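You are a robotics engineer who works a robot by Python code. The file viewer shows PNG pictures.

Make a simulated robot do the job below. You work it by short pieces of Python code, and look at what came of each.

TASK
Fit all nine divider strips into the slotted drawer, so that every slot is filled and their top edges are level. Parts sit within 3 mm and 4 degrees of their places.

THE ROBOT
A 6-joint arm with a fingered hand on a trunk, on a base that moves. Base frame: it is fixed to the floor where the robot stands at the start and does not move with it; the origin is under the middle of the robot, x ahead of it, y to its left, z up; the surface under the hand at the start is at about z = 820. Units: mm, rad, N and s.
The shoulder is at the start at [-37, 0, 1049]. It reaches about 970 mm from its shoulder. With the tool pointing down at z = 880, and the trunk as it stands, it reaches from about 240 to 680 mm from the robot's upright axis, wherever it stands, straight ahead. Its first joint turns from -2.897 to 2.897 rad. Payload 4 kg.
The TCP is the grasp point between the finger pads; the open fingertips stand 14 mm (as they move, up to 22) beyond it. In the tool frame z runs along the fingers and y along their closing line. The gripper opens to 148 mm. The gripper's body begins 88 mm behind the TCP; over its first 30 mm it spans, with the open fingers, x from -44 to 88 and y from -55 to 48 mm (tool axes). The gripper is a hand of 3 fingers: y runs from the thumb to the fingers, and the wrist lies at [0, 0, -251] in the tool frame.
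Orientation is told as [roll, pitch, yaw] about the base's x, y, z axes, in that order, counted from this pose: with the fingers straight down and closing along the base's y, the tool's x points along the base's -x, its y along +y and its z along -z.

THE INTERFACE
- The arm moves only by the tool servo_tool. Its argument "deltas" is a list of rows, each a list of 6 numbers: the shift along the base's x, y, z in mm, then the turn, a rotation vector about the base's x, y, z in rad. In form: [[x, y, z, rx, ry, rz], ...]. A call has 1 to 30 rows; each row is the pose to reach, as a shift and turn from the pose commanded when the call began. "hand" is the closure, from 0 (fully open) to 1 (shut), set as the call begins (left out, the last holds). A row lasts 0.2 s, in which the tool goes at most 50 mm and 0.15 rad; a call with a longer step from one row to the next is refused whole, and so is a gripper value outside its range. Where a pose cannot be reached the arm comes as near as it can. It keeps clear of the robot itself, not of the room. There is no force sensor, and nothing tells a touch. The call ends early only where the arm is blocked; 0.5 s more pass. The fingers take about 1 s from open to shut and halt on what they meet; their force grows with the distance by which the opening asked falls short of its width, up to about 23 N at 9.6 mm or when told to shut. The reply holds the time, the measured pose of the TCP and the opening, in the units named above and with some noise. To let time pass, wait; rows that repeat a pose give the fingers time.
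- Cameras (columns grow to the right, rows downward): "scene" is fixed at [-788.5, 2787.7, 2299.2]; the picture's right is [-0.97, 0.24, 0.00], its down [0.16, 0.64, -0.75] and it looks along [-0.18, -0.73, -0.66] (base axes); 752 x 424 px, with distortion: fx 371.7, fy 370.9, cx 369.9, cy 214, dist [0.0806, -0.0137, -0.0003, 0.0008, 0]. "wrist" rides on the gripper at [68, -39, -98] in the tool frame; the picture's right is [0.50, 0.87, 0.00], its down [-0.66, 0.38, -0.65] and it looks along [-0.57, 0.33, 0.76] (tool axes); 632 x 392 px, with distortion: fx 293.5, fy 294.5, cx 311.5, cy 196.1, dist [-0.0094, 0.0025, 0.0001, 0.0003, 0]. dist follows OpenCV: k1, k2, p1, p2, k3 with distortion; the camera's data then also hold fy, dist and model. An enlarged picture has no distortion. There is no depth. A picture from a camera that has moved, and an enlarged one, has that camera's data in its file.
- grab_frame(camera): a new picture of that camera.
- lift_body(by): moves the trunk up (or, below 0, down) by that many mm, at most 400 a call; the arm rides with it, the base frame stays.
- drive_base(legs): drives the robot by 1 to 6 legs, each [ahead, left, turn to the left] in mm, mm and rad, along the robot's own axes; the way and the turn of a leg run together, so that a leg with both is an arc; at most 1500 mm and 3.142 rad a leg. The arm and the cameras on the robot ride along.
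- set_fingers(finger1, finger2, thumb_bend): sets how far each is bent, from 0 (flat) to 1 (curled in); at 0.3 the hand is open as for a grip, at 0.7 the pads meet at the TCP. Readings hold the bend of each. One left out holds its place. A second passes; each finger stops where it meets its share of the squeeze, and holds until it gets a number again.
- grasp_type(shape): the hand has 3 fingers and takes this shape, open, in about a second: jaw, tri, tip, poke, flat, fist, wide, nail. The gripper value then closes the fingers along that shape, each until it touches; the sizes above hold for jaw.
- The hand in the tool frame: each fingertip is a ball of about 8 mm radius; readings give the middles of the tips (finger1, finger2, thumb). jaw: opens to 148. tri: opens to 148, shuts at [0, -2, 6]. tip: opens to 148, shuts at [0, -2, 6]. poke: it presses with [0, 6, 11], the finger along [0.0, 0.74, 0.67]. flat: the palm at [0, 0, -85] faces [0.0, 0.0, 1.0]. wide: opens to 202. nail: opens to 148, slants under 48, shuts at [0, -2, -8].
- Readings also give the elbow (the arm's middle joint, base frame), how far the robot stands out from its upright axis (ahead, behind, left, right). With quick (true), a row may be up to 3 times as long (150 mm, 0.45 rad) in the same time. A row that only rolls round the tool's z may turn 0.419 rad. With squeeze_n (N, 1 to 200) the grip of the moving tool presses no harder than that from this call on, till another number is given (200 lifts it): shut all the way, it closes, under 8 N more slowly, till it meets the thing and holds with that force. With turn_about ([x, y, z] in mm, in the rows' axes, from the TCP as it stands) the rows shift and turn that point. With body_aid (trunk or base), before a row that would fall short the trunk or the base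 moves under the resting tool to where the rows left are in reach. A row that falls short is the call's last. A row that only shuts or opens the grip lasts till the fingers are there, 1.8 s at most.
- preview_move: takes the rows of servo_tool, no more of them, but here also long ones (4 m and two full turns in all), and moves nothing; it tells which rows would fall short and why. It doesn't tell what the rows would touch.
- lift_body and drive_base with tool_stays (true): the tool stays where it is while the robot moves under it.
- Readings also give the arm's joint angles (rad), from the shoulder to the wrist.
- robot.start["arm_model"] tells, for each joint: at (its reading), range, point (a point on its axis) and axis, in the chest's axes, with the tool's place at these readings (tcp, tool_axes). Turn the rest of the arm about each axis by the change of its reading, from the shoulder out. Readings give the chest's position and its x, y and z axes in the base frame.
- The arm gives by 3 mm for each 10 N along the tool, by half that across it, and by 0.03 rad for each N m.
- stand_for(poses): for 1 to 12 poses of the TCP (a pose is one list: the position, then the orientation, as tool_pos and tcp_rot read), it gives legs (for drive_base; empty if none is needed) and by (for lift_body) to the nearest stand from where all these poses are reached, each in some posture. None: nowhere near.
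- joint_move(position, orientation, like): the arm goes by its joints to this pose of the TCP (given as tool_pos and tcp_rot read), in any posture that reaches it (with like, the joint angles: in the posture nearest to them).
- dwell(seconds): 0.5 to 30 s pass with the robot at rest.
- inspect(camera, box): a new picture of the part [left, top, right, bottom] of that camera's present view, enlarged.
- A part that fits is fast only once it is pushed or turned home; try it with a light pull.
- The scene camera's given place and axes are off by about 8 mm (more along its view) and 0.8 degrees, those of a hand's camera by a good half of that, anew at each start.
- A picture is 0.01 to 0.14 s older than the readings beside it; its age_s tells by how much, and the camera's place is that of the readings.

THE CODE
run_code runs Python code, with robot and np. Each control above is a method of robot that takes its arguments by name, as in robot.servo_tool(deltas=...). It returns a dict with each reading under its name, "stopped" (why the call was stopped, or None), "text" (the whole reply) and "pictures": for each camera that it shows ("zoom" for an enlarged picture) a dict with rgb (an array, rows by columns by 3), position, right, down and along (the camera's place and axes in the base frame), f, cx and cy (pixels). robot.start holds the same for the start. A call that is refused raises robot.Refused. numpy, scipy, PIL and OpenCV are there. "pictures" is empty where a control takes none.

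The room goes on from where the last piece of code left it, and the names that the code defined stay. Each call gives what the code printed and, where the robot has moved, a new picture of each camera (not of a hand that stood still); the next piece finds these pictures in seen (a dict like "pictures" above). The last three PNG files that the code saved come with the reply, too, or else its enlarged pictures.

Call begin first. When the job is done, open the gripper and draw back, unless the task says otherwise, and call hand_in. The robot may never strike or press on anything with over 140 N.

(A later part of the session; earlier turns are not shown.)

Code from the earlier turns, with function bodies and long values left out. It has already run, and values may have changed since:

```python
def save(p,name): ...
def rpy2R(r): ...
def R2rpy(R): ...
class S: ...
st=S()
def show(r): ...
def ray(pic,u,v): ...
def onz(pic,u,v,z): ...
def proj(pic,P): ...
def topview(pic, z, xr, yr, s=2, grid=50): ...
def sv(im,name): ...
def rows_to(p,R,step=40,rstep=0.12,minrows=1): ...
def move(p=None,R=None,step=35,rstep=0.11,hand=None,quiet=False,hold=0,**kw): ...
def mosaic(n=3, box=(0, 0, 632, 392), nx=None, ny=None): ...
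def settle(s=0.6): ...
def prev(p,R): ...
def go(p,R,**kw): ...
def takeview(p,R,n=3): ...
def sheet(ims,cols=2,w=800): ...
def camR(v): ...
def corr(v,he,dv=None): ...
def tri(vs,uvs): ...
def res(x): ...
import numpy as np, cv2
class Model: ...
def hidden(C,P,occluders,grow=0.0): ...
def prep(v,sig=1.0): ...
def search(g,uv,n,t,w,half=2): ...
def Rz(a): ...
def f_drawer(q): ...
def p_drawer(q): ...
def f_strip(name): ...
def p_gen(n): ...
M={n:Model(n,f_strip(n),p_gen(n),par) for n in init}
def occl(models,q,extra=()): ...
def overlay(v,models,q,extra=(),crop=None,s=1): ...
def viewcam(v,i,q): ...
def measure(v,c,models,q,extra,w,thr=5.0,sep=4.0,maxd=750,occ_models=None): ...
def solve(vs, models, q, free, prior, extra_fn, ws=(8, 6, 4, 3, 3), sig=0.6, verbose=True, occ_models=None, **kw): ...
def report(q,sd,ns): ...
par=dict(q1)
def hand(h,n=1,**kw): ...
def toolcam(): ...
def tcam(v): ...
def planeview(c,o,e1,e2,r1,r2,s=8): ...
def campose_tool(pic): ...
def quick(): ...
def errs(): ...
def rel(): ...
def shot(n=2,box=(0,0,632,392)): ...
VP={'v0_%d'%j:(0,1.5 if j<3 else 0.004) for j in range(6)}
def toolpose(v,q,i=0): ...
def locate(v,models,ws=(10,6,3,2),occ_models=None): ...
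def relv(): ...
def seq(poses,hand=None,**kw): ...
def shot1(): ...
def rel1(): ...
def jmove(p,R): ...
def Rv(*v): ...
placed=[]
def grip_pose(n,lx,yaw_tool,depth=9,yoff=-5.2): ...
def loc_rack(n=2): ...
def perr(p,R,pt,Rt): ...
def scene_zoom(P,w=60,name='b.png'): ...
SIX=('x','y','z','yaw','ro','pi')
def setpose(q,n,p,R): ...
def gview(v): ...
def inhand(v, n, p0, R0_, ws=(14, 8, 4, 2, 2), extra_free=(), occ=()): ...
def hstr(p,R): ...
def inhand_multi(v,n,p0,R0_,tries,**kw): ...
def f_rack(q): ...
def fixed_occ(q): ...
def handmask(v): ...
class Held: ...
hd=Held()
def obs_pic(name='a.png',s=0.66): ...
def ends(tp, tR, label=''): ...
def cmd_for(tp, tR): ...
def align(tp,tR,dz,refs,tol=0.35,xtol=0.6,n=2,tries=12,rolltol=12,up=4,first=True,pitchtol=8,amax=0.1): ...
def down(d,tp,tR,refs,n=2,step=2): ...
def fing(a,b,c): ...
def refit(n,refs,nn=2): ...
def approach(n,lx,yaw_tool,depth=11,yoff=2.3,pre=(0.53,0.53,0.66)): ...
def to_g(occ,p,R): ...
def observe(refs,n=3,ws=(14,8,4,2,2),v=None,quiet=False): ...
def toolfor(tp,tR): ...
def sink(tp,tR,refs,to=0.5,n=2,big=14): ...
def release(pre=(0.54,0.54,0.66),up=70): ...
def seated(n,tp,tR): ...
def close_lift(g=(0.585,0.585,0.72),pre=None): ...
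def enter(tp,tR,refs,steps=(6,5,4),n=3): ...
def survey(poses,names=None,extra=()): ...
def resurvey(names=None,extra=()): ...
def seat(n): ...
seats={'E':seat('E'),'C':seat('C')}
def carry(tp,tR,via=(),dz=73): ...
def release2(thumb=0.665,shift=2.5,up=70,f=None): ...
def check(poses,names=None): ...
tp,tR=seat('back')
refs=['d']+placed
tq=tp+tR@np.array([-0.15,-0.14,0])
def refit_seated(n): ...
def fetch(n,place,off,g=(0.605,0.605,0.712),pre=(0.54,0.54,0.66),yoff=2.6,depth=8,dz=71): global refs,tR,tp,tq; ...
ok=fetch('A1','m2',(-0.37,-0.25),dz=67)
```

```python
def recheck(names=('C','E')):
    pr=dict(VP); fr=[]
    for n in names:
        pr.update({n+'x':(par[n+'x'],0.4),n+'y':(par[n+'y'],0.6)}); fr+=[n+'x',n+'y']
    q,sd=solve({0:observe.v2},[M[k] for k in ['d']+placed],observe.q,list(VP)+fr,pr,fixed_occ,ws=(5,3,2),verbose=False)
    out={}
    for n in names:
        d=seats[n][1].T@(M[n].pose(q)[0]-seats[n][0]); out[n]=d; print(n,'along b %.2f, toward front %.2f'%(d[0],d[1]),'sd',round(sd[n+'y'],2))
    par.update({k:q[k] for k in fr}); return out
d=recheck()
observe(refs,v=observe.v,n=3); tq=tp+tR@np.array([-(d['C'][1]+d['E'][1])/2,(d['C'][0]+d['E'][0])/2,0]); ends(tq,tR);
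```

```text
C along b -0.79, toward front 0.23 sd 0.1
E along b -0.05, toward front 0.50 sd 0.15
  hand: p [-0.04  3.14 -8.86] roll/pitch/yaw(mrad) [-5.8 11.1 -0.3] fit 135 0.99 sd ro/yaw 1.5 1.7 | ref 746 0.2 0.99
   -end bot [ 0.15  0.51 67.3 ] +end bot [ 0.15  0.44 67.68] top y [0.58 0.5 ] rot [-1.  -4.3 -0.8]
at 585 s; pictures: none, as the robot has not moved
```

```python
def target(place,d):
    tp,tR=seat(place); L={'m':88,'f':68}[place[0]]
    back,front=(d['C'],d['E']) if place[0]=='m' else (d['E'],np.zeros(3))
    return tp+tR@np.array([-(back[1]+front[1])/2,(back[0]+front[0])/2,0]), tR@Rz((back[0]-front[0])/L)
tq,tQ=target('m2',d)
ok=align(tq,tQ,66,refs,tol=0.35,xtol=0.6,n=3,tries=12,first=False)
if ok: ok=enter(tq,tQ,refs,steps=(4,5,4))
if ok: ok=sink(tq,tQ,refs,to=9,n=2,big=17)
print(ok)
if ok:
    release2(up=70); refit.v=shot(3); refit_seated('A1')
scene_zoom(tp+[0,0,10],70);
```

```text
try0 -end bot [ 0.15  0.14 67.3 ] +end bot [ 0.14  0.82 67.68] top y [0.2  0.88] rot [-1.  -4.3  7.6]
  hand: p [-0.02  3.15 -8.81] roll/pitch/yaw(mrad) [-5.7 10.8 -0.7] fit 136 1.0 sd ro/yaw 1.4 1.6 | ref 735 0.21 0.99
  try1 -end bot [-0.41 -0.2  65.93] +end bot [-0.41 -0.43 65.59] top y [-0.12 -0.34] rot [-1.4  3.8 -2.6]
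  hand: p [-0.02  3.15 -8.81] roll/pitch/yaw(mrad) [-5.6 10.6 -0.8] fit 136 0.99 sd ro/yaw 1.4 1.6 | ref 738 0.2 0.99
  try2 -end bot [ 0.61 -0.29 65.92] +end bot [ 0.61 -0.54 65.59] top y [-0.21 -0.46] rot [-1.3  3.6 -2.8]
  hand: p [-0.02  3.14 -8.82] roll/pitch/yaw(mrad) [-5.5 10.6 -0.9] fit 137 1.0 sd ro/yaw 1.4 1.6 | ref 697 0.18 0.99
  try3 -end bot [-0.21  0.93 65.77] +end bot [-0.21  0.67 65.43] top y [1.01 0.75] rot [-1.4  3.8 -2.9]
  hand: p [-0.01  3.14 -8.82] roll/pitch/yaw(mrad) [-5.6 10.6 -0.9] fit 142 1.0 sd ro/yaw 1.4 1.6 | ref 742 0.19 0.99
  try4 -end bot [-0.34 -0.23 66.58] +end bot [-0.34 -0.48 66.25] top y [-0.14 -0.4 ] rot [-1.5  3.6 -2.8]
  hand: p [-0.01  3.13 -8.84] roll/pitch/yaw(mrad) [-5.4 10.8 -0.9] fit 133 0.99 sd ro/yaw 1.4 1.7 | ref 734 0.2 0.99
  try5 -end bot [ 0.45  0.2  66.22] +end bot [ 0.45 -0.06 65.87] top y [0.27 0.01] rot [-1.2  3.9 -2.9]
  start -end bot [ 0.45  0.2  66.22] +end bot [ 0.45 -0.06 65.87] top y [0.27 0.01] rot [-1.2  3.9 -2.9]
  hand: p [-0.02  3.14 -8.81] roll/pitch/yaw(mrad) [-5.4 10.7 -1. ] fit 129 1.0 sd ro/yaw 1.5 1.7 | ref 694 0.2 0.99
  down -end bot [ 0.5   0.31 62.21] +end bot [ 0.5   0.03 61.87] top y [0.38 0.11] rot [-1.2  3.8 -3. ]
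  hand: p [-0.03  3.15 -8.82] roll/pitch/yaw(mrad) [-5.5 10.7 -0.6] fit 149 0.99 sd ro/yaw 1.4 1.6 | ref 665 0.21 0.99
  down -end bot [ 0.6   0.43 58.07] +end bot [ 0.6   0.2  57.72] top y [0.51 0.27] rot [-1.3  3.8 -2.6]
  hand: p [-0.03  3.17 -8.79] roll/pitch/yaw(mrad) [-6.   9.9 -0.3] fit 139 0.99 sd ro/yaw 1.4 1.6 | ref 620 0.22 0.99
  down -end bot [ 0.12  0.41 54.1 ] +end bot [ 0.12  0.21 53.82] top y [0.51 0.31] rot [-1.7  3.2 -2.2]
  hand: p [-0.06  3.24 -8.64] roll/pitch/yaw(mrad) [-8.7  7.6  1.4] fit 137 1.0 sd ro/yaw 2.2 2.5 | ref 647 0.17 1.0
  down -end bot [ 0.35  0.22 36.08] +end bot [ 0.35  0.22 36.04] top y [0.46 0.47] rot [-4.1  0.5  0.1]
  hand: p [-0.11  3.2  -8.62] roll/pitch/yaw(mrad) [-6.6  7.5  2.1] fit 112 1.0 sd ro/yaw 2.6 3.4 | ref 556 0.17 0.99
  down -end bot [ 0.73  0.28 19.23] +end bot [ 0.73  0.32 19.18] top y [0.41 0.45] rot [-2.1  0.5  0.4]
  hand: p [ 0.39  2.76 -9.6 ] roll/pitch/yaw(mrad) [-1.6 19.6  7. ] fit 93 1.0 sd ro/yaw 4.2 5.0 | ref 477 0.19 0.99
  down -end bot [-0.5  -0.1   9.98] +end bot [-0.51  0.33  8.88] top y [-0.27  0.17] rot [ 2.8 12.4  4.9]
True
[[23.3, 16.1, 5.5], [-22.7, 14.2, 6.5], [0.2, -14.0, 6.4]]
  A1 seated -end bot [-0.04 -0.95 -0.01] +end bot [-0.04 -0.98 -0.01] top y [-0.93 -0.96] rot [-0.3 -0.  -0.4]
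at 609 s; pictures: scene, wrist, b.png
```

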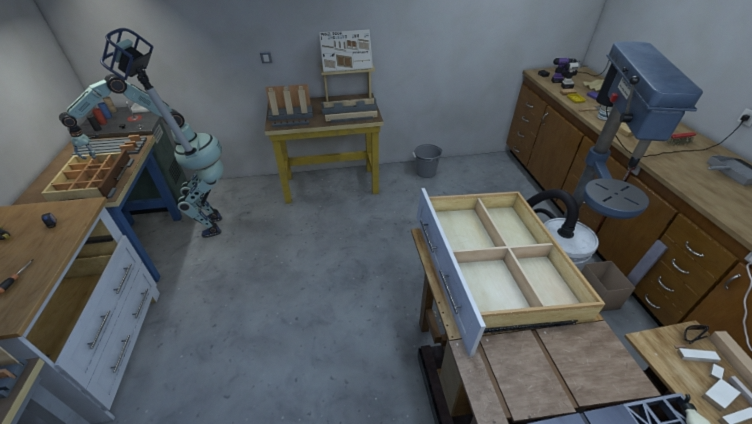

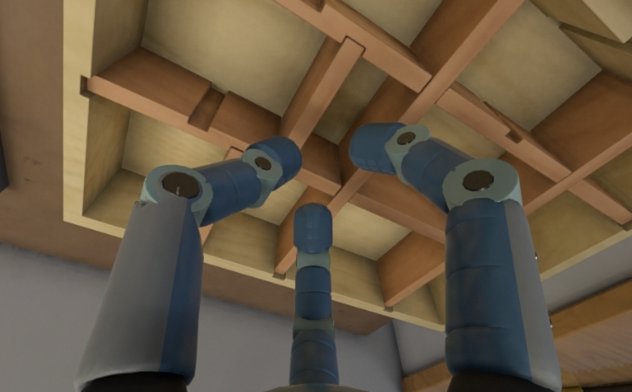

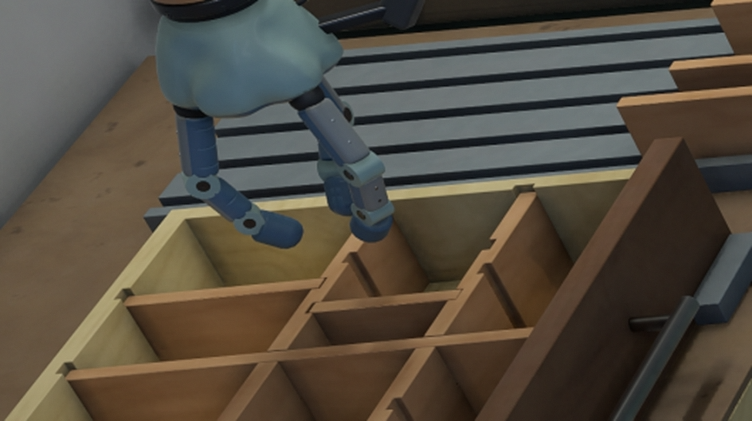

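```python
def fetch(n,place,g=(0.605,0.605,0.712),pre=(0.54,0.54,0.66),yoff=2.9,depth=8,dz=71):
    global tp,tR,tq,tQ,refs
    move([st.p[0],st.p[1],max(st.p[2],990)],step=20,quiet=True)
    approach(n,0,-0.104,depth=depth,yoff=yoff,pre=pre); close_lift(g=g)
    assert st.last['width']>8 and abs(hd.p[2]+depth)<4
    tp,tR=seat(place); seats[n]=(tp,tR); refs=['d']+placed
    carry(tp,tR,dz=dz+3); observe(refs,n=3); d=recheck(); tq,tQ=target(place,d); observe(refs,n=3,v=observe.v,quiet=True)
    ok=align(tq,tQ,dz,refs,tol=0.35,xtol=0.6,n=3,tries=14,first=False); print(ok,st.last['fingertips']); return ok
ok=fetch('D2','f3',g=(0.635,0.635,0.698),pre=(0.57,0.57,0.65),yoff=0.6,depth=7,dz=71); obs_pic()
```

```text
cmd [ 303.2 -135.   988.9] [ 0.     0.    -0.104] meas [303.6, -136.4, 988.9] [0.001, -0.002, -0.103] w 21.8
set 0.57 0.57 0.65 -> [0.56, 0.56, 0.65] [[29.1, 17.3, 5.7], [-28.9, 16.4, 6.1], [0.8, -17.3, 6.3]] 29.6
hover err [ 1.57  1.07 -0.42 -2.39 -0.08  0.82] [655.     0.09   1.  ]
grip err [-0.58 -0.57 -0.05 -2.01 -0.95  0.35] [637.     0.11   1.  ] [[29.1, 17.3, 5.7], [-28.9, 16.4, 6.1], [0.8, -17.3, 6.3]]
in tool p [-0.53  1.22 -7.05] roll/pitch/yaw(mrad) [0.  1.5 1.3]
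set 0.635 0.635 0.698 -> [0.65, 0.65, 0.69] [[15.1, 11.5, 5.3], [-14.8, 11.1, 4.6], [0.3, -11.8, 6.9]] 12.3
  hand: p [-0.42 -1.06 -8.12] roll/pitch/yaw(mrad) [ 47.6 -13.  -10. ] fit 85 1.0 sd ro/yaw 7.3 4.1 | ref 577 0.13 1.0
  closed -end bot [0.76 0.46 0.79] +end bot [ 0.75 -0.3   1.77] top y [-2.18 -2.95] rot [ 44.2 -14.3 -10.7]
  hand: p [-0.31 -1.54 -8.18] roll/pitch/yaw(mrad) [ 62.6 -16.9  -0.9] fit 104 1.0 sd ro/yaw 3.3 3.0 | ref 524 0.11 1.0
  +10 -end bot [ 1.    0.76 10.93] +end bot [ 0.99  0.63 12.19] top y [-2.82 -2.94] rot [ 59.6 -18.2  -1.2]
  hand: p [-0.58 -1.88 -7.85] roll/pitch/yaw(mrad) [ 87.9 -17.5  -1.8] fit 108 1.0 sd ro/yaw 3.3 3.3 | ref 530 0.08 1.0
  +25 -end bot [ 1.17  2.68 25.35] +end bot [ 1.16  2.48 26.64] top y [-2.56 -2.75] rot [ 87.5 -18.7  -2. ]
[[15.1, 11.5, 5.3], [-15.7, 10.7, 3.9], [0.1, -11.8, 5.9]]
cmd [390.9 366.1 980.3] [-0.088  0.017 -0.104] meas [391.0, 366.9, 980.7] [-0.087, 0.017, -0.103] w 12.4
  hand: p [-0.6  -2.09 -8.27] roll/pitch/yaw(mrad) [ 88.2 -15.9   1.6] fit 114 0.99 sd ro/yaw 1.8 2.1 | ref 924 0.19 1.0
   -end bot [  0.66   1.14 100.52] +end bot [  0.66   1.35 100.28] top y [0.94 1.16] rot [3.3 3.4 3.1]
cmd [390.  365.1 953.9] [-0.091  0.014 -0.107] meas [391.9, 365.4, 955.0] [-0.083, 0.018, -0.102] w 12.4
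  hand: p [-0.69 -2.05 -8.04] roll/pitch/yaw(mrad) [ 88.1 -15.   -0.3] fit 112 0.99 sd ro/yaw 1.5 2.2 | ref 828 0.26 1.0
C along b -0.94, toward front 0.20 sd 0.13
E along b -0.64, toward front 0.45 sd 0.1
  try0 -end bot [ 0.18 -0.46 74.38] +end bot [ 0.18  0.26 74.64] top y [-0.08  0.64] rot [-6.4 -3.8 10.4]
  hand: p [-0.7  -2.04 -8.04] roll/pitch/yaw(mrad) [ 88.  -14.8  -0.1] fit 109 1.0 sd ro/yaw 1.5 2.1 | ref 838 0.33 1.0
  try1 -end bot [-0.21 -0.49 70.79] +end bot [-0.21 -0.64 70.53] top y [-0.66 -0.82] rot [ 2.9  3.8 -2.3]
  hand: p [-0.7  -2.03 -8.03] roll/pitch/yaw(mrad) [ 87.9 -14.8  -0. ] fit 108 1.0 sd ro/yaw 1.5 2.1 | ref 853 0.32 1.0
  try2 -end bot [ 0.01  0.64 70.81] +end bot [ 0.01  0.48 70.55] top y [0.47 0.31] rot [ 2.9  3.6 -2.3]
  hand: p [-0.7  -2.04 -8.04] roll/pitch/yaw(mrad) [ 87.9 -14.8  -0.1] fit 112 0.99 sd ro/yaw 1.4 2.0 | ref 828 0.29 1.0
  try3 -end bot [-0.22 -0.37 70.98] +end bot [-0.22 -0.52 70.72] top y [-0.54 -0.69] rot [ 2.8  3.8 -2.2]
  hand: p [-0.7  -2.04 -8.04] roll/pitch/yaw(mrad) [ 87.8 -14.8   0. ] fit 110 1.0 sd ro/yaw 1.5 2.1 | ref 849 0.3 1.0
  try4 -end bot [-0.06  0.88 70.91] +end bot [-0.06  0.73 70.65] top y [0.71 0.57] rot [ 2.8  3.8 -2.1]
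  hand: p [-0.71 -2.03 -8.02] roll/pitch/yaw(mrad) [ 87.7 -14.8  -0.1] fit 114 1.0 sd ro/yaw 1.5 2.2 | ref 862 0.31 1.0
  try5 -end bot [ 0.81 -0.22 71.82] +end bot [ 0.81 -0.38 71.55] top y [-0.38 -0.54] rot [ 2.6  3.8 -2.3]
  hand: p [-0.7  -2.04 -8.05] roll/pitch/yaw(mrad) [ 87.7 -14.7  -0.1] fit 115 0.99 sd ro/yaw 1.5 2.1 | ref 859 0.33 1.0
  try6 -end bot [-0.26 -0.1  70.77] +end bot [-0.26 -0.26 70.49] top y [-0.26 -0.42] rot [ 2.6  3.9 -2.3]
True [[15.1, 11.5, 5.3], [-15.4, 12.0, 3.5], [0.1, -11.8, 5.9]]
at 642 s; pictures: scene, wrist, a.png
```

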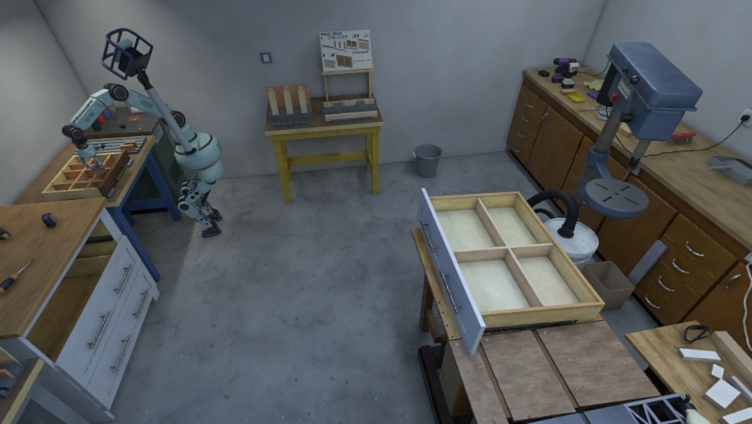

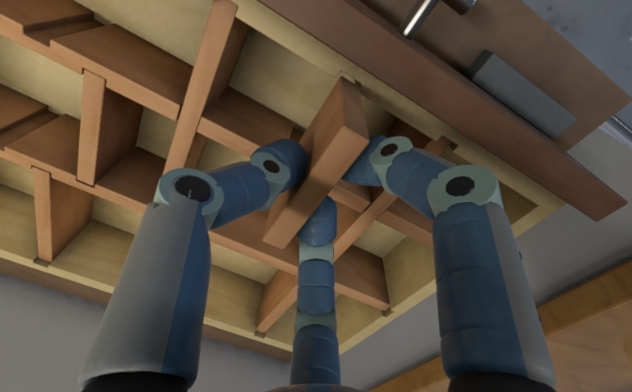

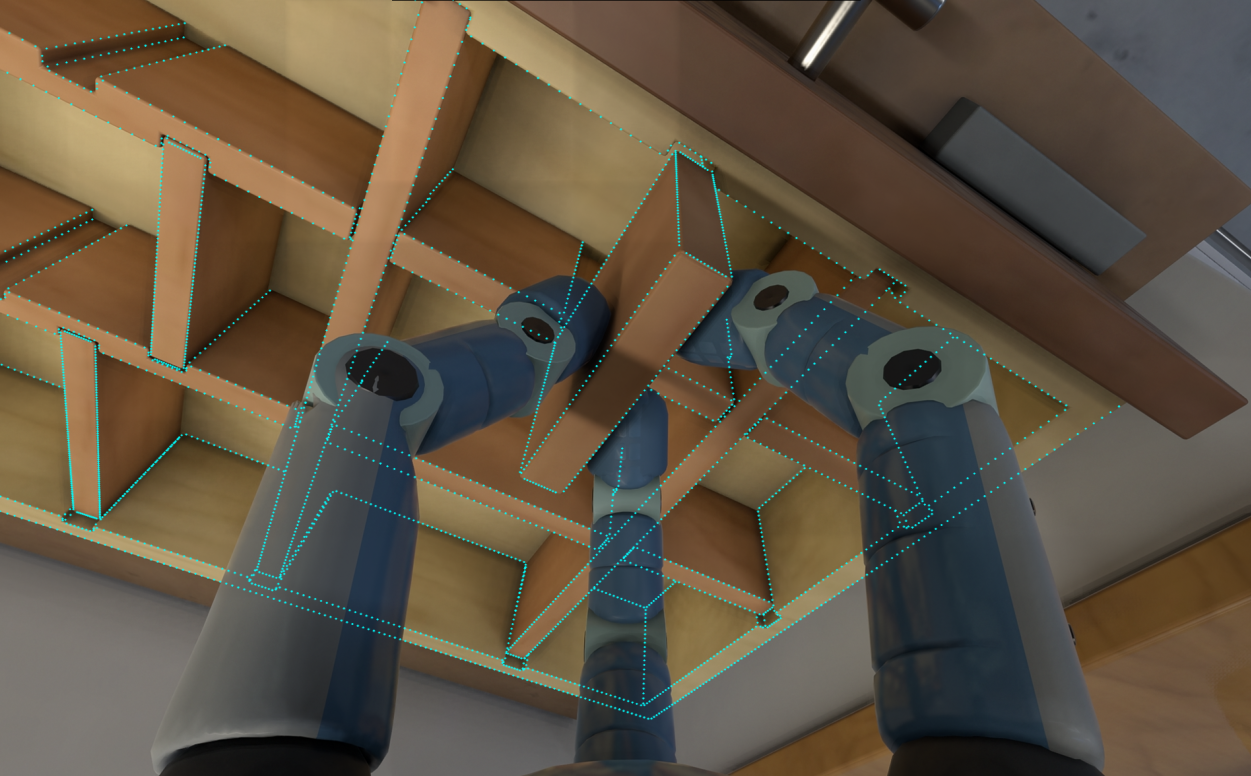

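```python
ok=enter(tq,tQ,refs,steps=(4,4,5,4))
if ok: ok=sink(tq,tQ,refs,to=18,n=2,big=18)
print(ok); obs_pic(s=0.6); scene_zoom(tp+[0,0,20],60);
```

```text
start -end bot [-0.26 -0.1  70.77] +end bot [-0.26 -0.26 70.49] top y [-0.26 -0.42] rot [ 2.6  3.9 -2.3]
  hand: p [-0.7  -2.04 -8.06] roll/pitch/yaw(mrad) [ 87.7 -14.7  -0. ] fit 123 0.99 sd ro/yaw 1.4 2.0 | ref 834 0.36 1.0
  down -end bot [-0.37 -0.12 66.98] +end bot [-0.37 -0.27 66.72] top y [-0.28 -0.43] rot [ 2.6  3.8 -2.2]
  hand: p [-0.69 -2.04 -8.06] roll/pitch/yaw(mrad) [ 87.7 -14.9  -0.4] fit 104 0.98 sd ro/yaw 1.4 2.4 | ref 815 0.36 1.0
  down -end bot [-0.38 -0.01 63.13] +end bot [-0.38 -0.19 62.89] top y [-0.17 -0.35] rot [ 2.6  3.5 -2.6]
  hand: p [-0.65 -2.06 -8.12] roll/pitch/yaw(mrad) [ 87.7 -14.1   0.1] fit 103 0.97 sd ro/yaw 1.5 2.3 | ref 820 0.38 1.0
  down -end bot [-0.43  0.17 58.12] +end bot [-0.43  0.02 57.81] top y [ 0.01 -0.14] rot [ 2.7  4.4 -2.2]
  hand: p [-0.64 -2.06 -8.12] roll/pitch/yaw(mrad) [ 87.6 -14.8  -0.1] fit 109 0.99 sd ro/yaw 1.5 2.2 | ref 775 0.36 1.0
  down -end bot [-0.45  0.2  54.23] +end bot [-0.46  0.04 53.97] top y [ 0.04 -0.12] rot [ 2.6  3.7 -2.3]
  hand: p [-0.61 -2.13 -8.18] roll/pitch/yaw(mrad) [ 89.9 -13.5  -0.4] fit 104 1.0 sd ro/yaw 2.4 3.5 | ref 771 0.24 1.0
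  down -end bot [-0.6  -0.15 36.63] +end bot [-0.6  -0.35 36.31] top y [-0.48 -0.67] rot [ 5.4  4.5 -2.8]
  hand: p [ -0.25  -2.82 -10.16] roll/pitch/yaw(mrad) [ 90.6 -46.1 -13.3] fit 74 1.0 sd ro/yaw 3.0 5.6 | ref 579 0.27 1.0
  down -end bot [ 1.47 -0.19 19.09] +end bot [ 1.43 -1.06 21.08] top y [-0.53 -1.4 ] rot [  6.  -28.7 -12.5]
  hand: p [  0.62  -2.75 -10.57] roll/pitch/yaw(mrad) [ 83.9 -42.1 -11.9] fit 73 1.0 sd ro/yaw 3.0 6.0 | ref 521 0.27 1.0
  down -end bot [ 2.11 -0.52 19.15] +end bot [ 2.09 -1.48 20.77] top y [-0.67 -1.63] rot [  2.6 -23.4 -13.8]
held up: sank 0.1 of 2
False
at 652 s; pictures: scene, wrist, a.png, b.png
```

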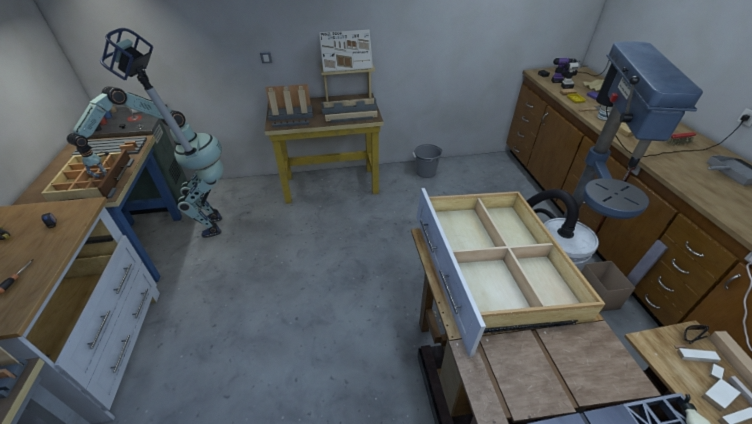

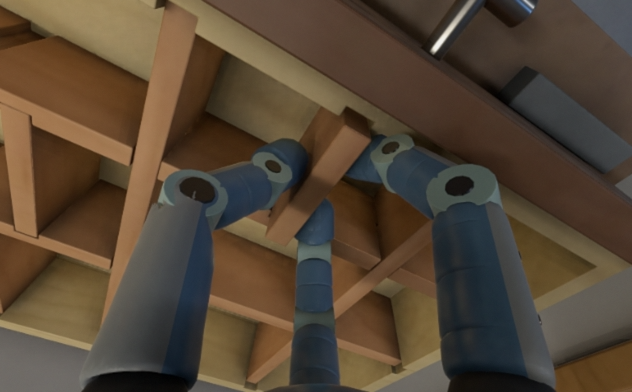

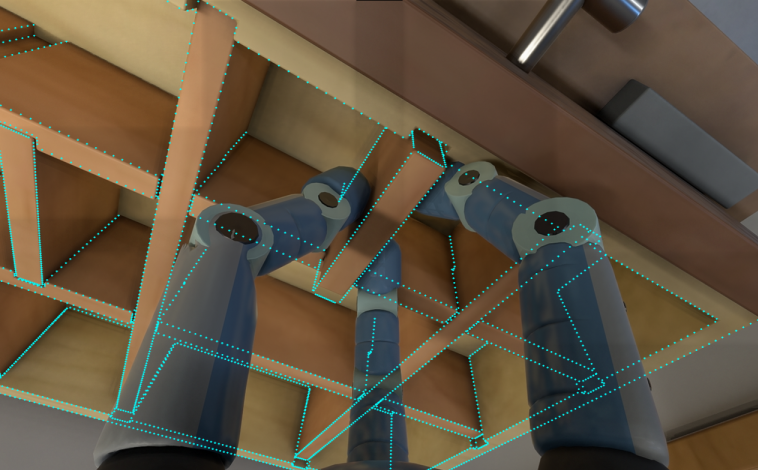

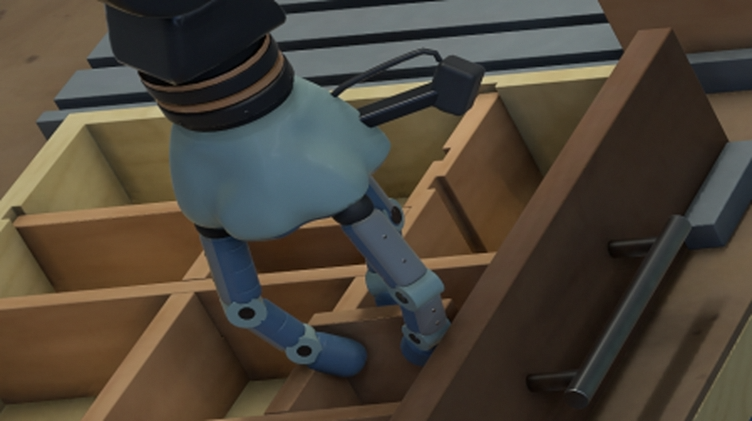

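```python
move(st.p+[0,0,4],step=2,quiet=True); settle(0.5)
release2(thumb=0.645,up=70); refit.v=shot(3); refit_seated('D2')
sv(cv2.resize(refit.v['rgb'],None,fx=.6,fy=.6,interpolation=cv2.INTER_AREA),'a.png'); scene_zoom(tp+[0,0,10],60);
```

```text
[[17.5, 12.1, 6.3], [-17.8, 11.6, 6.6], [-0.1, -20.6, 8.1]]
  D2 seated -end bot [-0.26 -0.17 -0.  ] +end bot [-0.26 -0.55 -0.  ] top y [-0.16 -0.54] rot [-0.1  0.  -5.5]
at 659 s; pictures: scene, wrist, a.png, b.png
```

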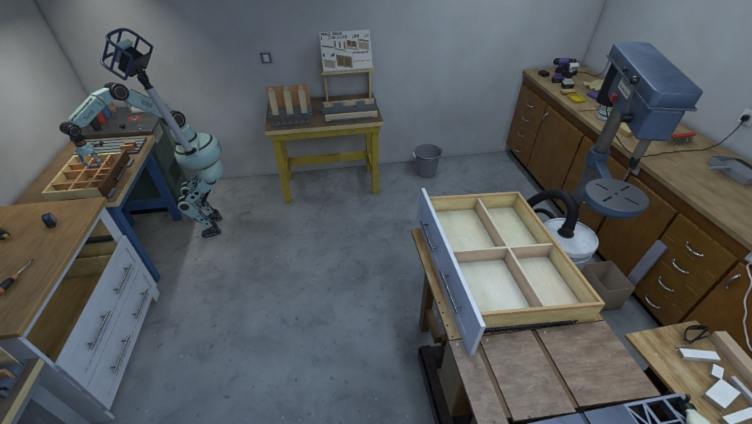

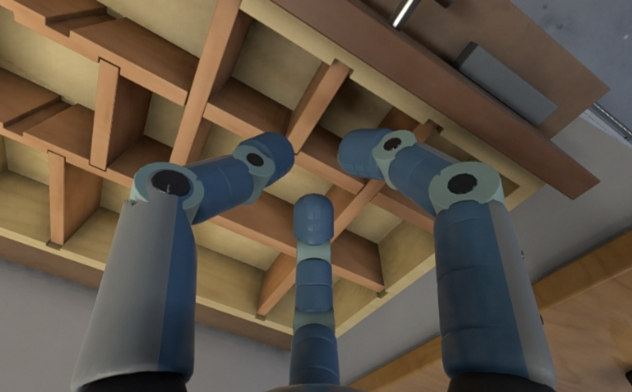

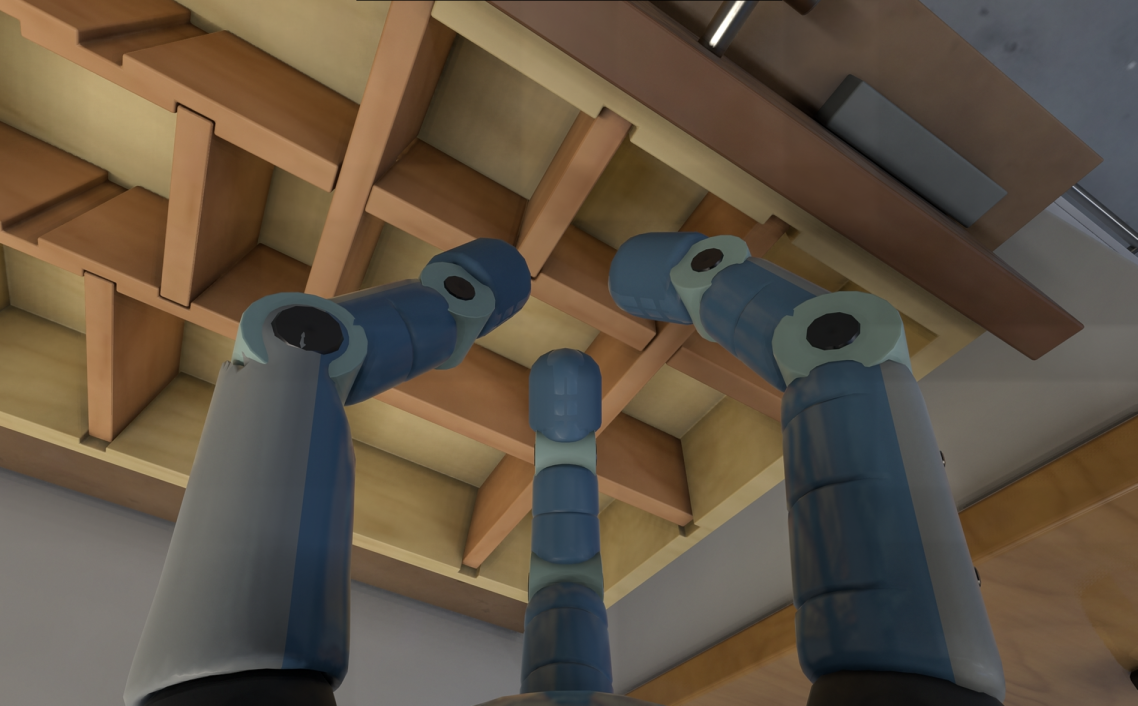

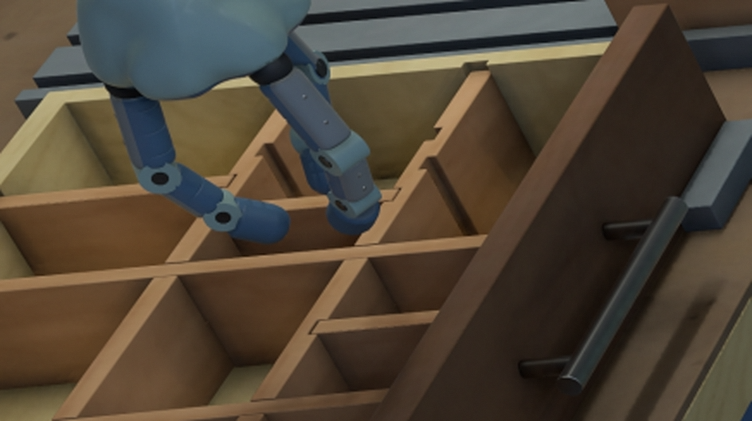

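```python
move([st.p[0],st.p[1],1020],step=20,quiet=True)
survey([([470,330,1030],[0,0,-1.5]),([420,200,1040],[0,0,-0.1]),([470,170,1030],[0,0,1.2])])
go([440,100,1030],[0,0,0],quiet=True); robot.grasp_type(shape='jaw'); hand(0.7,4)
ok=fetch('B2','f1',g=(0.62,0.62,0.705),pre=(0.56,0.56,0.65),yoff=1.2,depth=7,dz=71); obs_pic()
```

```text
[4928.      0.13    1.  ]
  E seated -end bot [-0.85  0.36  0.  ] +end bot [-0.85  0.39 -0.25] top y [0.4  0.42] rot [-0.6  0.6  0.1]
  C seated -end bot [-0.79  0.15 -0.26] +end bot [-0.79  0.21 -0.24] top y [0.19 0.25] rot [-0.6 -0.   0.1]
  D1 seated -end bot [-0.29  0.22  0.08] +end bot [-0.29  0.48 -0.25] top y [-0.59 -0.34] rot [13.6  1.2  0.9]
  B1 seated -end bot [-0.18 -0.01 -0.02] +end bot [-0.18 -0.   -0.07] top y [-0.46 -0.45] rot [7.4 0.2 0. ]
  A2 seated -end bot [-0.03 -2.29 -0.26] +end bot [-0.03 -1.2  -0.25] top y [-1.46 -0.38] rot [-13.8  -0.1   9.1]
  A1 seated -end bot [-0.59 -1.57 -0.11] +end bot [-0.59 -1.46 -0.21] top y [-1.06 -0.95] rot [-8.5  1.1  1.2]
  D2 seated -end bot [-0.45  0.31  0.37] +end bot [-0.45  0.09 -0.03] top y [-0.56 -0.78] rot [14.5  5.8 -3.2]
views [[-1.3, 0.5, -0.6], [0.2, 0.1, 0.0], [-0.9, -0.2, -1.1]]
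hand 0.7 w 44.8 [0.58, 0.58, 0.58] [[26.4, 14.7, 6.2], [-25.6, 14.7, 6.8], [0.4, -30.0, 5.7]] None
cmd [312.7 -44.1 988.9] [ 0.     0.    -0.104] meas [312.6, -44.3, 989.9] [0.004, -0.005, -0.098] w 44.8
set 0.56 0.56 0.65 -> [0.56, 0.56, 0.65] [[28.8, 16.7, 6.1], [-27.4, 16.1, 5.9], [0.4, -18.1, 6.0]] 29.6
hover err [ 0.65  0.7   0.24  1.08  0.07 -4.05] [760.     0.11   1.  ]
grip err [ 0.34  0.55 -0.36  1.06 -0.15 -4.04] [624.     0.16   1.  ] [[28.8, 16.7, 6.1], [-27.4, 16.1, 5.9], [0.4, -18.1, 6.0]]
in tool p [ 0.28  0.63 -7.36] roll/pitch/yaw(mrad) [-1.7  1.   5.8]
set 0.62 0.62 0.705 -> [0.62, 0.62, 0.7] [[18.3, 13.3, 6.4], [-17.3, 12.8, 5.7], [0.4, -9.6, 6.6]] 13.9
  hand: p [ 0.42  1.73 -7.57] roll/pitch/yaw(mrad) [-1.  -7.7  5.5] fit 90 1.0 sd ro/yaw 14.5 6.5 | ref 551 0.15 1.0
  closed -end bot [ 0.44  0.91 -0.21] +end bot [0.43 0.87 0.4 ] top y [0.92 0.87] rot [-0.1 -8.8 -0.6]
  hand: p [ 0.48  1.52 -7.79] roll/pitch/yaw(mrad) [ 4.  -0.3  7. ] fit 117 1.0 sd ro/yaw 3.8 2.8 | ref 533 0.14 1.0
  +10 -end bot [ 0.06  0.55 10.48] +end bot [ 0.06  0.63 10.55] top y [0.2  0.28] rot [ 5.9 -0.9  1.1]
  hand: p [ 0.51  1.35 -7.83] roll/pitch/yaw(mrad) [12.7 -0.8  9.1] fit 133 1.0 sd ro/yaw 2.9 2.7 | ref 609 0.11 1.0
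  +25 -end bot [-0.17  0.88 25.25] +end bot [-0.17  1.11 25.36] top y [-0.04  0.2 ] rot [15.3 -1.6  3.4]
[[18.7, 13.1, 6.2], [-17.3, 12.8, 5.7], [0.4, -9.6, 6.6]]
cmd [375.8 209.3 980.4] [-0.013  0.001 -0.113] meas [377.7, 210.6, 980.3] [-0.013, 0.003, -0.117] w 13.9
  hand: p [ 0.07  1.41 -7.21] roll/pitch/yaw(mrad) [19.7  3.9 10.3] fit 110 1.0 sd ro/yaw 1.9 2.2 | ref 847 0.18 1.0
   -end bot [ 1.39  1.33 99.89] +end bot [ 1.39  1.15 99.47] top y [0.95 0.77] rot [ 6.2  6.1 -2.6]
cmd [374.  208.6 954.8] [-0.019 -0.006 -0.11 ] meas [375.3, 209.3, 955.6] [-0.017, -0.005, -0.107] w 13.9
  hand: p [ 0.25  1.16 -7.83] roll/pitch/yaw(mrad) [21.4  2.4 10. ] fit 114 0.99 sd ro/yaw 1.5 2.5 | ref 874 0.2 1.0
C along b -0.79, toward front 0.15 sd 0.41
E along b -0.80, toward front 0.34 sd 0.12
  try0 -end bot [-0.13  0.22 74.8 ] +end bot [-0.14  1.44 74.98] top y [-0.12  1.09] rot [ 5.7 -2.6 17.6]
  hand: p [ 0.27  1.18 -7.85] roll/pitch/yaw(mrad) [21.4  2.8 11.6] fit 109 1.0 sd ro/yaw 1.5 2.2 | ref 847 0.22 1.0
  try1 -end bot [-0.33 -0.73 70.74] +end bot [-0.33 -0.62 70.85] top y [-0.55 -0.44] rot [-3.  -1.5  1.6]
  hand: p [ 0.25  1.19 -7.85] roll/pitch/yaw(mrad) [21.3  3.1 12.1] fit 102 1.0 sd ro/yaw 1.6 2.2 | ref 854 0.22 1.0
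  try2 -end bot [-0.1   0.34 70.81] +end bot [-0.1   0.49 70.89] top y [0.53 0.68] rot [-3.1 -1.2  2.1]
  hand: p [ 0.24  1.18 -7.86] roll/pitch/yaw(mrad) [21.6  3.4 11.8] fit 109 1.0 sd ro/yaw 1.5 2.2 | ref 874 0.22 1.0
  try3 -end bot [ 0.65 -0.07 70.13] +end bot [ 0.65  0.05 70.2 ] top y [0.1  0.22] rot [-2.9 -1.   1.8]
  hand: p [ 0.27  1.18 -7.86] roll/pitch/yaw(mrad) [21.6  2.7 12.2] fit 113 1.0 sd ro/yaw 1.6 2.2 | ref 867 0.23 1.0
  try4 -end bot [-0.39  0.18 71.08] +end bot [-0.39  0.33 71.19] top y [0.34 0.49] rot [-2.7 -1.6  2.2]
True [[18.7, 13.1, 6.2], [-17.3, 12.8, 5.7], [0.4, -9.6, 6.6]]
at 704 s; pictures: scene, wrist, a.png
```

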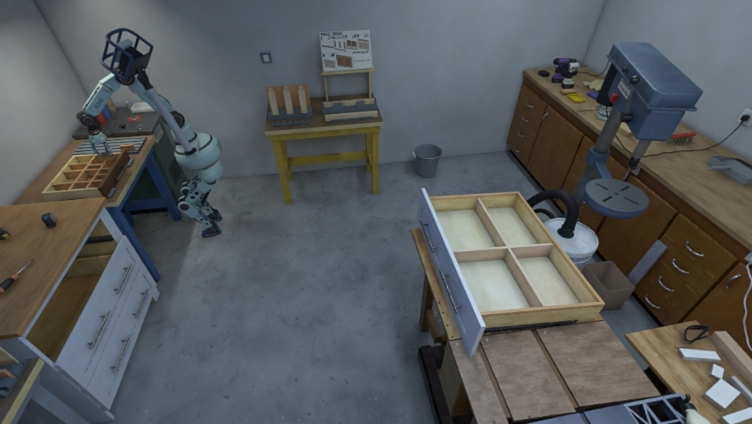

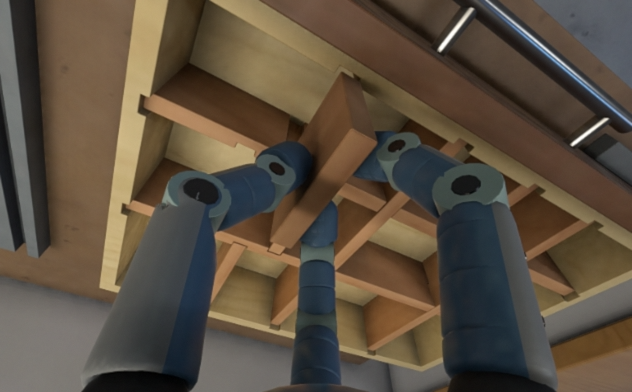

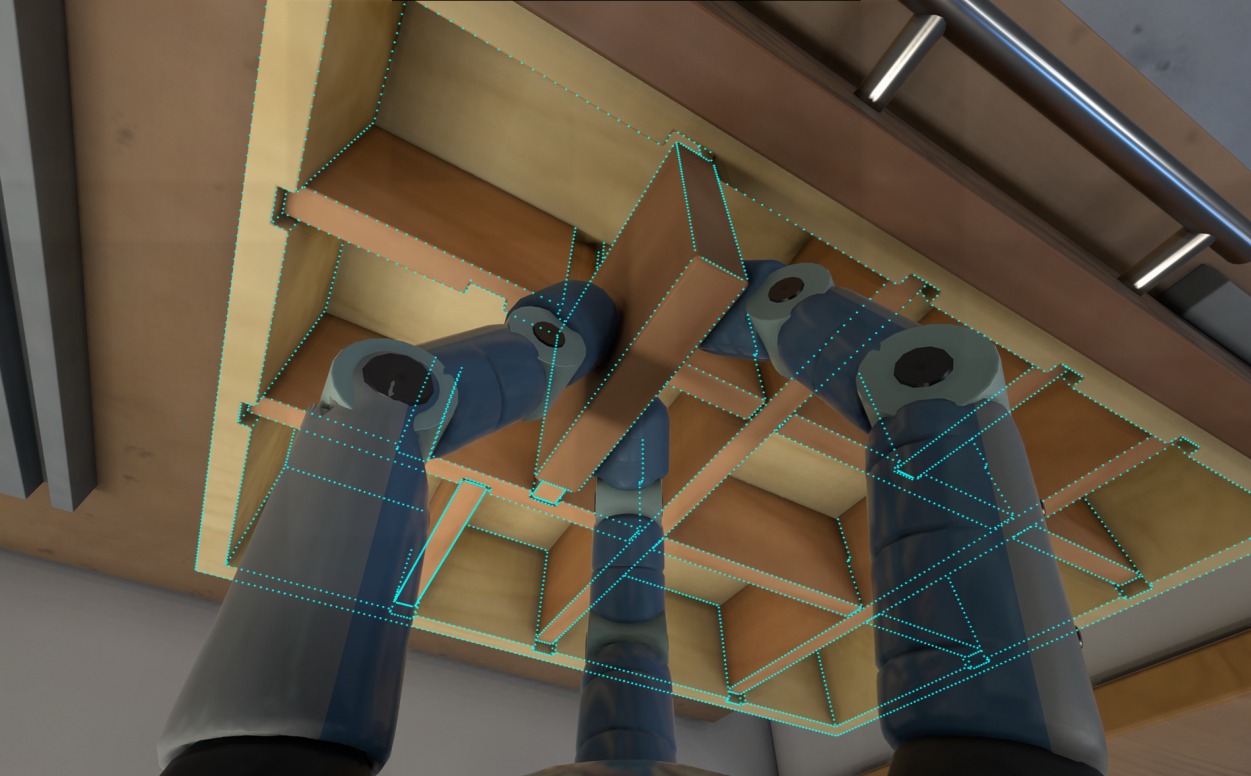

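```python
ok=enter(tq,tQ,refs,steps=(4,4,5,4))
if ok: ok=sink(tq,tQ,refs,to=25,n=2,big=16)
print(ok)
if ok:
    release2(thumb=0.655,up=70); refit.v=shot(3); refit_seated('B2')
scene_zoom(tp+[0,0,10],60);
```

```text
start -end bot [-0.39  0.18 71.08] +end bot [-0.39  0.33 71.19] top y [0.34 0.49] rot [-2.7 -1.6  2.2]
  hand: p [ 0.26  1.18 -7.84] roll/pitch/yaw(mrad) [21.8  3.  11.8] fit 108 1.0 sd ro/yaw 1.6 2.2 | ref 883 0.22 1.0
  down -end bot [-0.44  0.24 67.24] +end bot [-0.44  0.37 67.33] top y [0.4  0.52] rot [-2.6 -1.3  1.8]
  hand: p [ 0.27  1.1  -7.84] roll/pitch/yaw(mrad) [26.6  1.8 10.5] fit 96 0.99 sd ro/yaw 1.5 2.6 | ref 879 0.21 1.0
  down -end bot [-0.48 -0.28 63.36] +end bot [-0.48 -0.25 63.54] top y [-0.42 -0.39] rot [ 2.3 -2.6  0.4]
  hand: p [ 0.27  1.12 -7.85] roll/pitch/yaw(mrad) [24.8  2.9 11.6] fit 100 0.99 sd ro/yaw 1.6 2.7 | ref 882 0.2 1.0
  down -end bot [-0.58 -0.29 57.87] +end bot [-0.58 -0.18 57.97] top y [-0.3 -0.2] rot [ 0.3 -1.4  1.5]
  hand: p [ 0.26  1.14 -7.83] roll/pitch/yaw(mrad) [23.6  3.  11.9] fit 94 1.0 sd ro/yaw 1.6 2.7 | ref 858 0.2 1.0
  down -end bot [-0.54  0.16 54.21] +end bot [-0.54  0.29 54.3 ] top y [0.22 0.34] rot [-0.9 -1.3  1.8]
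  hand: p [ 0.3   1.12 -7.78] roll/pitch/yaw(mrad) [23.2  1.8 11.7] fit 94 0.99 sd ro/yaw 2.7 4.0 | ref 819 0.15 1.0
  down -end bot [-0.51  0.23 38.64] +end bot [-0.51  0.36 38.83] top y [0.3  0.43] rot [-1.2 -2.6  1.9]
  hand: p [ 0.28  1.07 -7.79] roll/pitch/yaw(mrad) [24.7  3.5 11.5] fit 92 1.0 sd ro/yaw 3.0 4.4 | ref 692 0.16 1.0
  down -end bot [-0.36  0.32 24.32] +end bot [-0.36  0.42 24.38] top y [0.31 0.41] rot [ 0.2 -0.8  1.4]
True
[[22.5, 10.8, 7.3], [-21.7, 11.8, 7.3], [0.6, -19.7, 6.2]]
  B2 seated -end bot [-0.12 -0.2  -0.  ] +end bot [-0.12 -0.54 -0.  ] top y [-0.28 -0.62] rot [ 1.3  0.  -5. ]
at 718 s; pictures: scene, wrist, b.png
```

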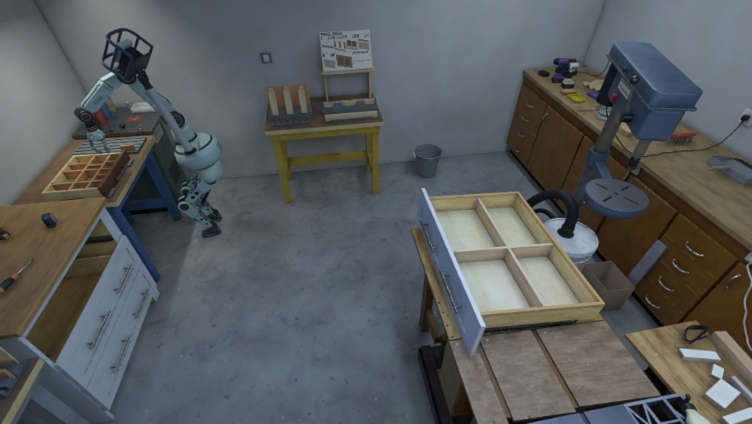

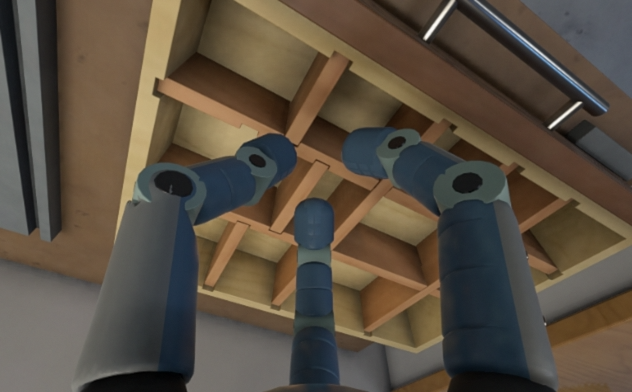

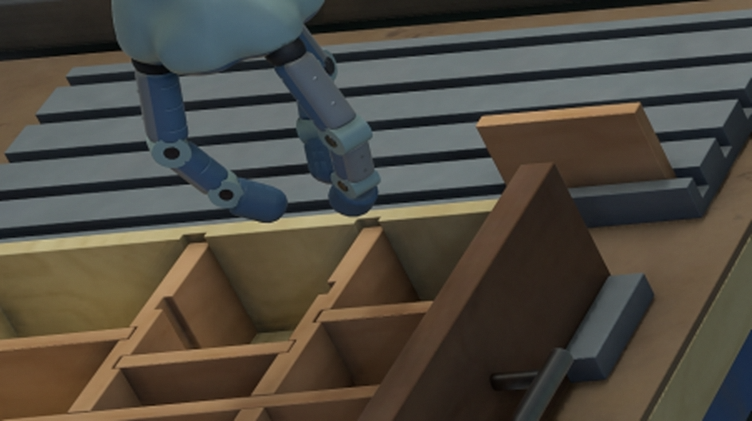

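```python
ok=fetch('A3','m1',dz=66); obs_pic()
```

```text
cmd [327.2  -1.1 988. ] [ 0.     0.    -0.104] meas [327.5, -0.8, 988.0] [0.002, -0.004, -0.111] w 20.3
set 0.54 0.54 0.66 -> [0.54, 0.54, 0.66] [[31.6, 18.9, 5.6], [-32.1, 19.2, 5.4], [-0.2, -15.5, 6.1]] 32.2
hover err [ 0.33  0.54 -0.1   0.56 -1.   -5.3 ] [458.     0.15   1.  ]
grip err [ 0.78  0.59  0.79 -0.35 -0.95 -5.27] [352.     0.16   1.  ] [[31.6, 18.9, 5.6], [-32.1, 19.2, 5.4], [-0.2, -15.5, 6.1]]
in tool p [ 0.72  2.23 -7.21] roll/pitch/yaw(mrad) [-2.2  1.4  7.1]
set 0.605 0.605 0.712 -> [0.61, 0.61, 0.69] [[20.8, 14.3, 6.7], [-20.3, 14.6, 4.8], [-0.8, -8.2, 5.2]] 15.8
  hand: p [ 0.94  3.08 -8.25] roll/pitch/yaw(mrad) [  7.3 -13.3   3.2] fit 94 1.0 sd ro/yaw 13.3 4.6 | ref 274 0.12 1.0
  closed -end bot [0.67 1.42 0.06] +end bot [0.66 1.11 1.54] top y [0.67 0.36] rot [ 12.5 -16.5  -3.4]
  hand: p [ 1.03  2.75 -8.62] roll/pitch/yaw(mrad) [ 3.3 -3.4  6. ] fit 125 0.99 sd ro/yaw 5.1 2.1 | ref 292 0.14 1.0
  +10 -end bot [-0.03  0.49 10.88] +end bot [-0.03  0.43 11.45] top y [ 0.02 -0.04] rot [ 7.8 -6.3 -0.7]
  hand: p [ 1.07  2.62 -8.68] roll/pitch/yaw(mrad) [10.8 -3.9  3.9] fit 148 1.0 sd ro/yaw 2.5 1.9 | ref 311 0.14 1.0
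  +25 -end bot [-0.34  0.79 25.94] +end bot [-0.35  0.5  26.54] top y [-0.12 -0.4 ] rot [15.1 -6.8 -3.1]
[[20.5, 14.1, 4.8], [-20.7, 14.4, 4.7], [-0.8, -8.2, 5.2]]
cmd [456.5 169.6 979.6] [-0.011  0.004 -0.108] meas [458.2, 169.9, 979.1] [-0.01, 0.003, -0.11] w 15.6
  hand: p [ 1.25  1.9  -9.85] roll/pitch/yaw(mrad) [23.1 -3.3  1.1] fit 142 1.0 sd ro/yaw 1.2 1.5 | ref 783 0.21 1.0
   -end bot [  0.56   1.22 100.94] +end bot [  0.56   0.81 100.92] top y [0.48 0.07] rot [12.3  0.2 -4.5]
cmd [455.9 169.2 947.7] [-0.023  0.004 -0.103] meas [457.2, 169.7, 947.0] [-0.019, 0.004, -0.11] w 15.6
  hand: p [ 0.92  2.38 -8.61] roll/pitch/yaw(mrad) [20.6 -1.5  1.8] fit 117 1.0 sd ro/yaw 1.2 2.0 | ref 735 0.26 1.0
C along b -0.84, toward front 0.14 sd 0.14
E along b -0.64, toward front 0.42 sd 0.13
  try0 -end bot [ 0.3   1.7  68.31] +end bot [ 0.3   1.52 68.01] top y [1.68 1.49] rot [ 0.4  3.4 -2.1]
  hand: p [ 0.89  2.4  -8.57] roll/pitch/yaw(mrad) [20.6 -1.7  1.7] fit 123 1.0 sd ro/yaw 1.2 1.9 | ref 756 0.21 1.0
  try1 -end bot [ 0.08  0.18 66.8 ] +end bot [ 0.08  0.04 66.42] top y [0.15 0.01] rot [ 0.4  4.2 -1.6]
True [[20.5, 14.1, 4.8], [-20.7, 14.4, 4.7], [-0.8, -8.2, 5.2]]
at 740 s; pictures: scene, wrist, a.png
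```

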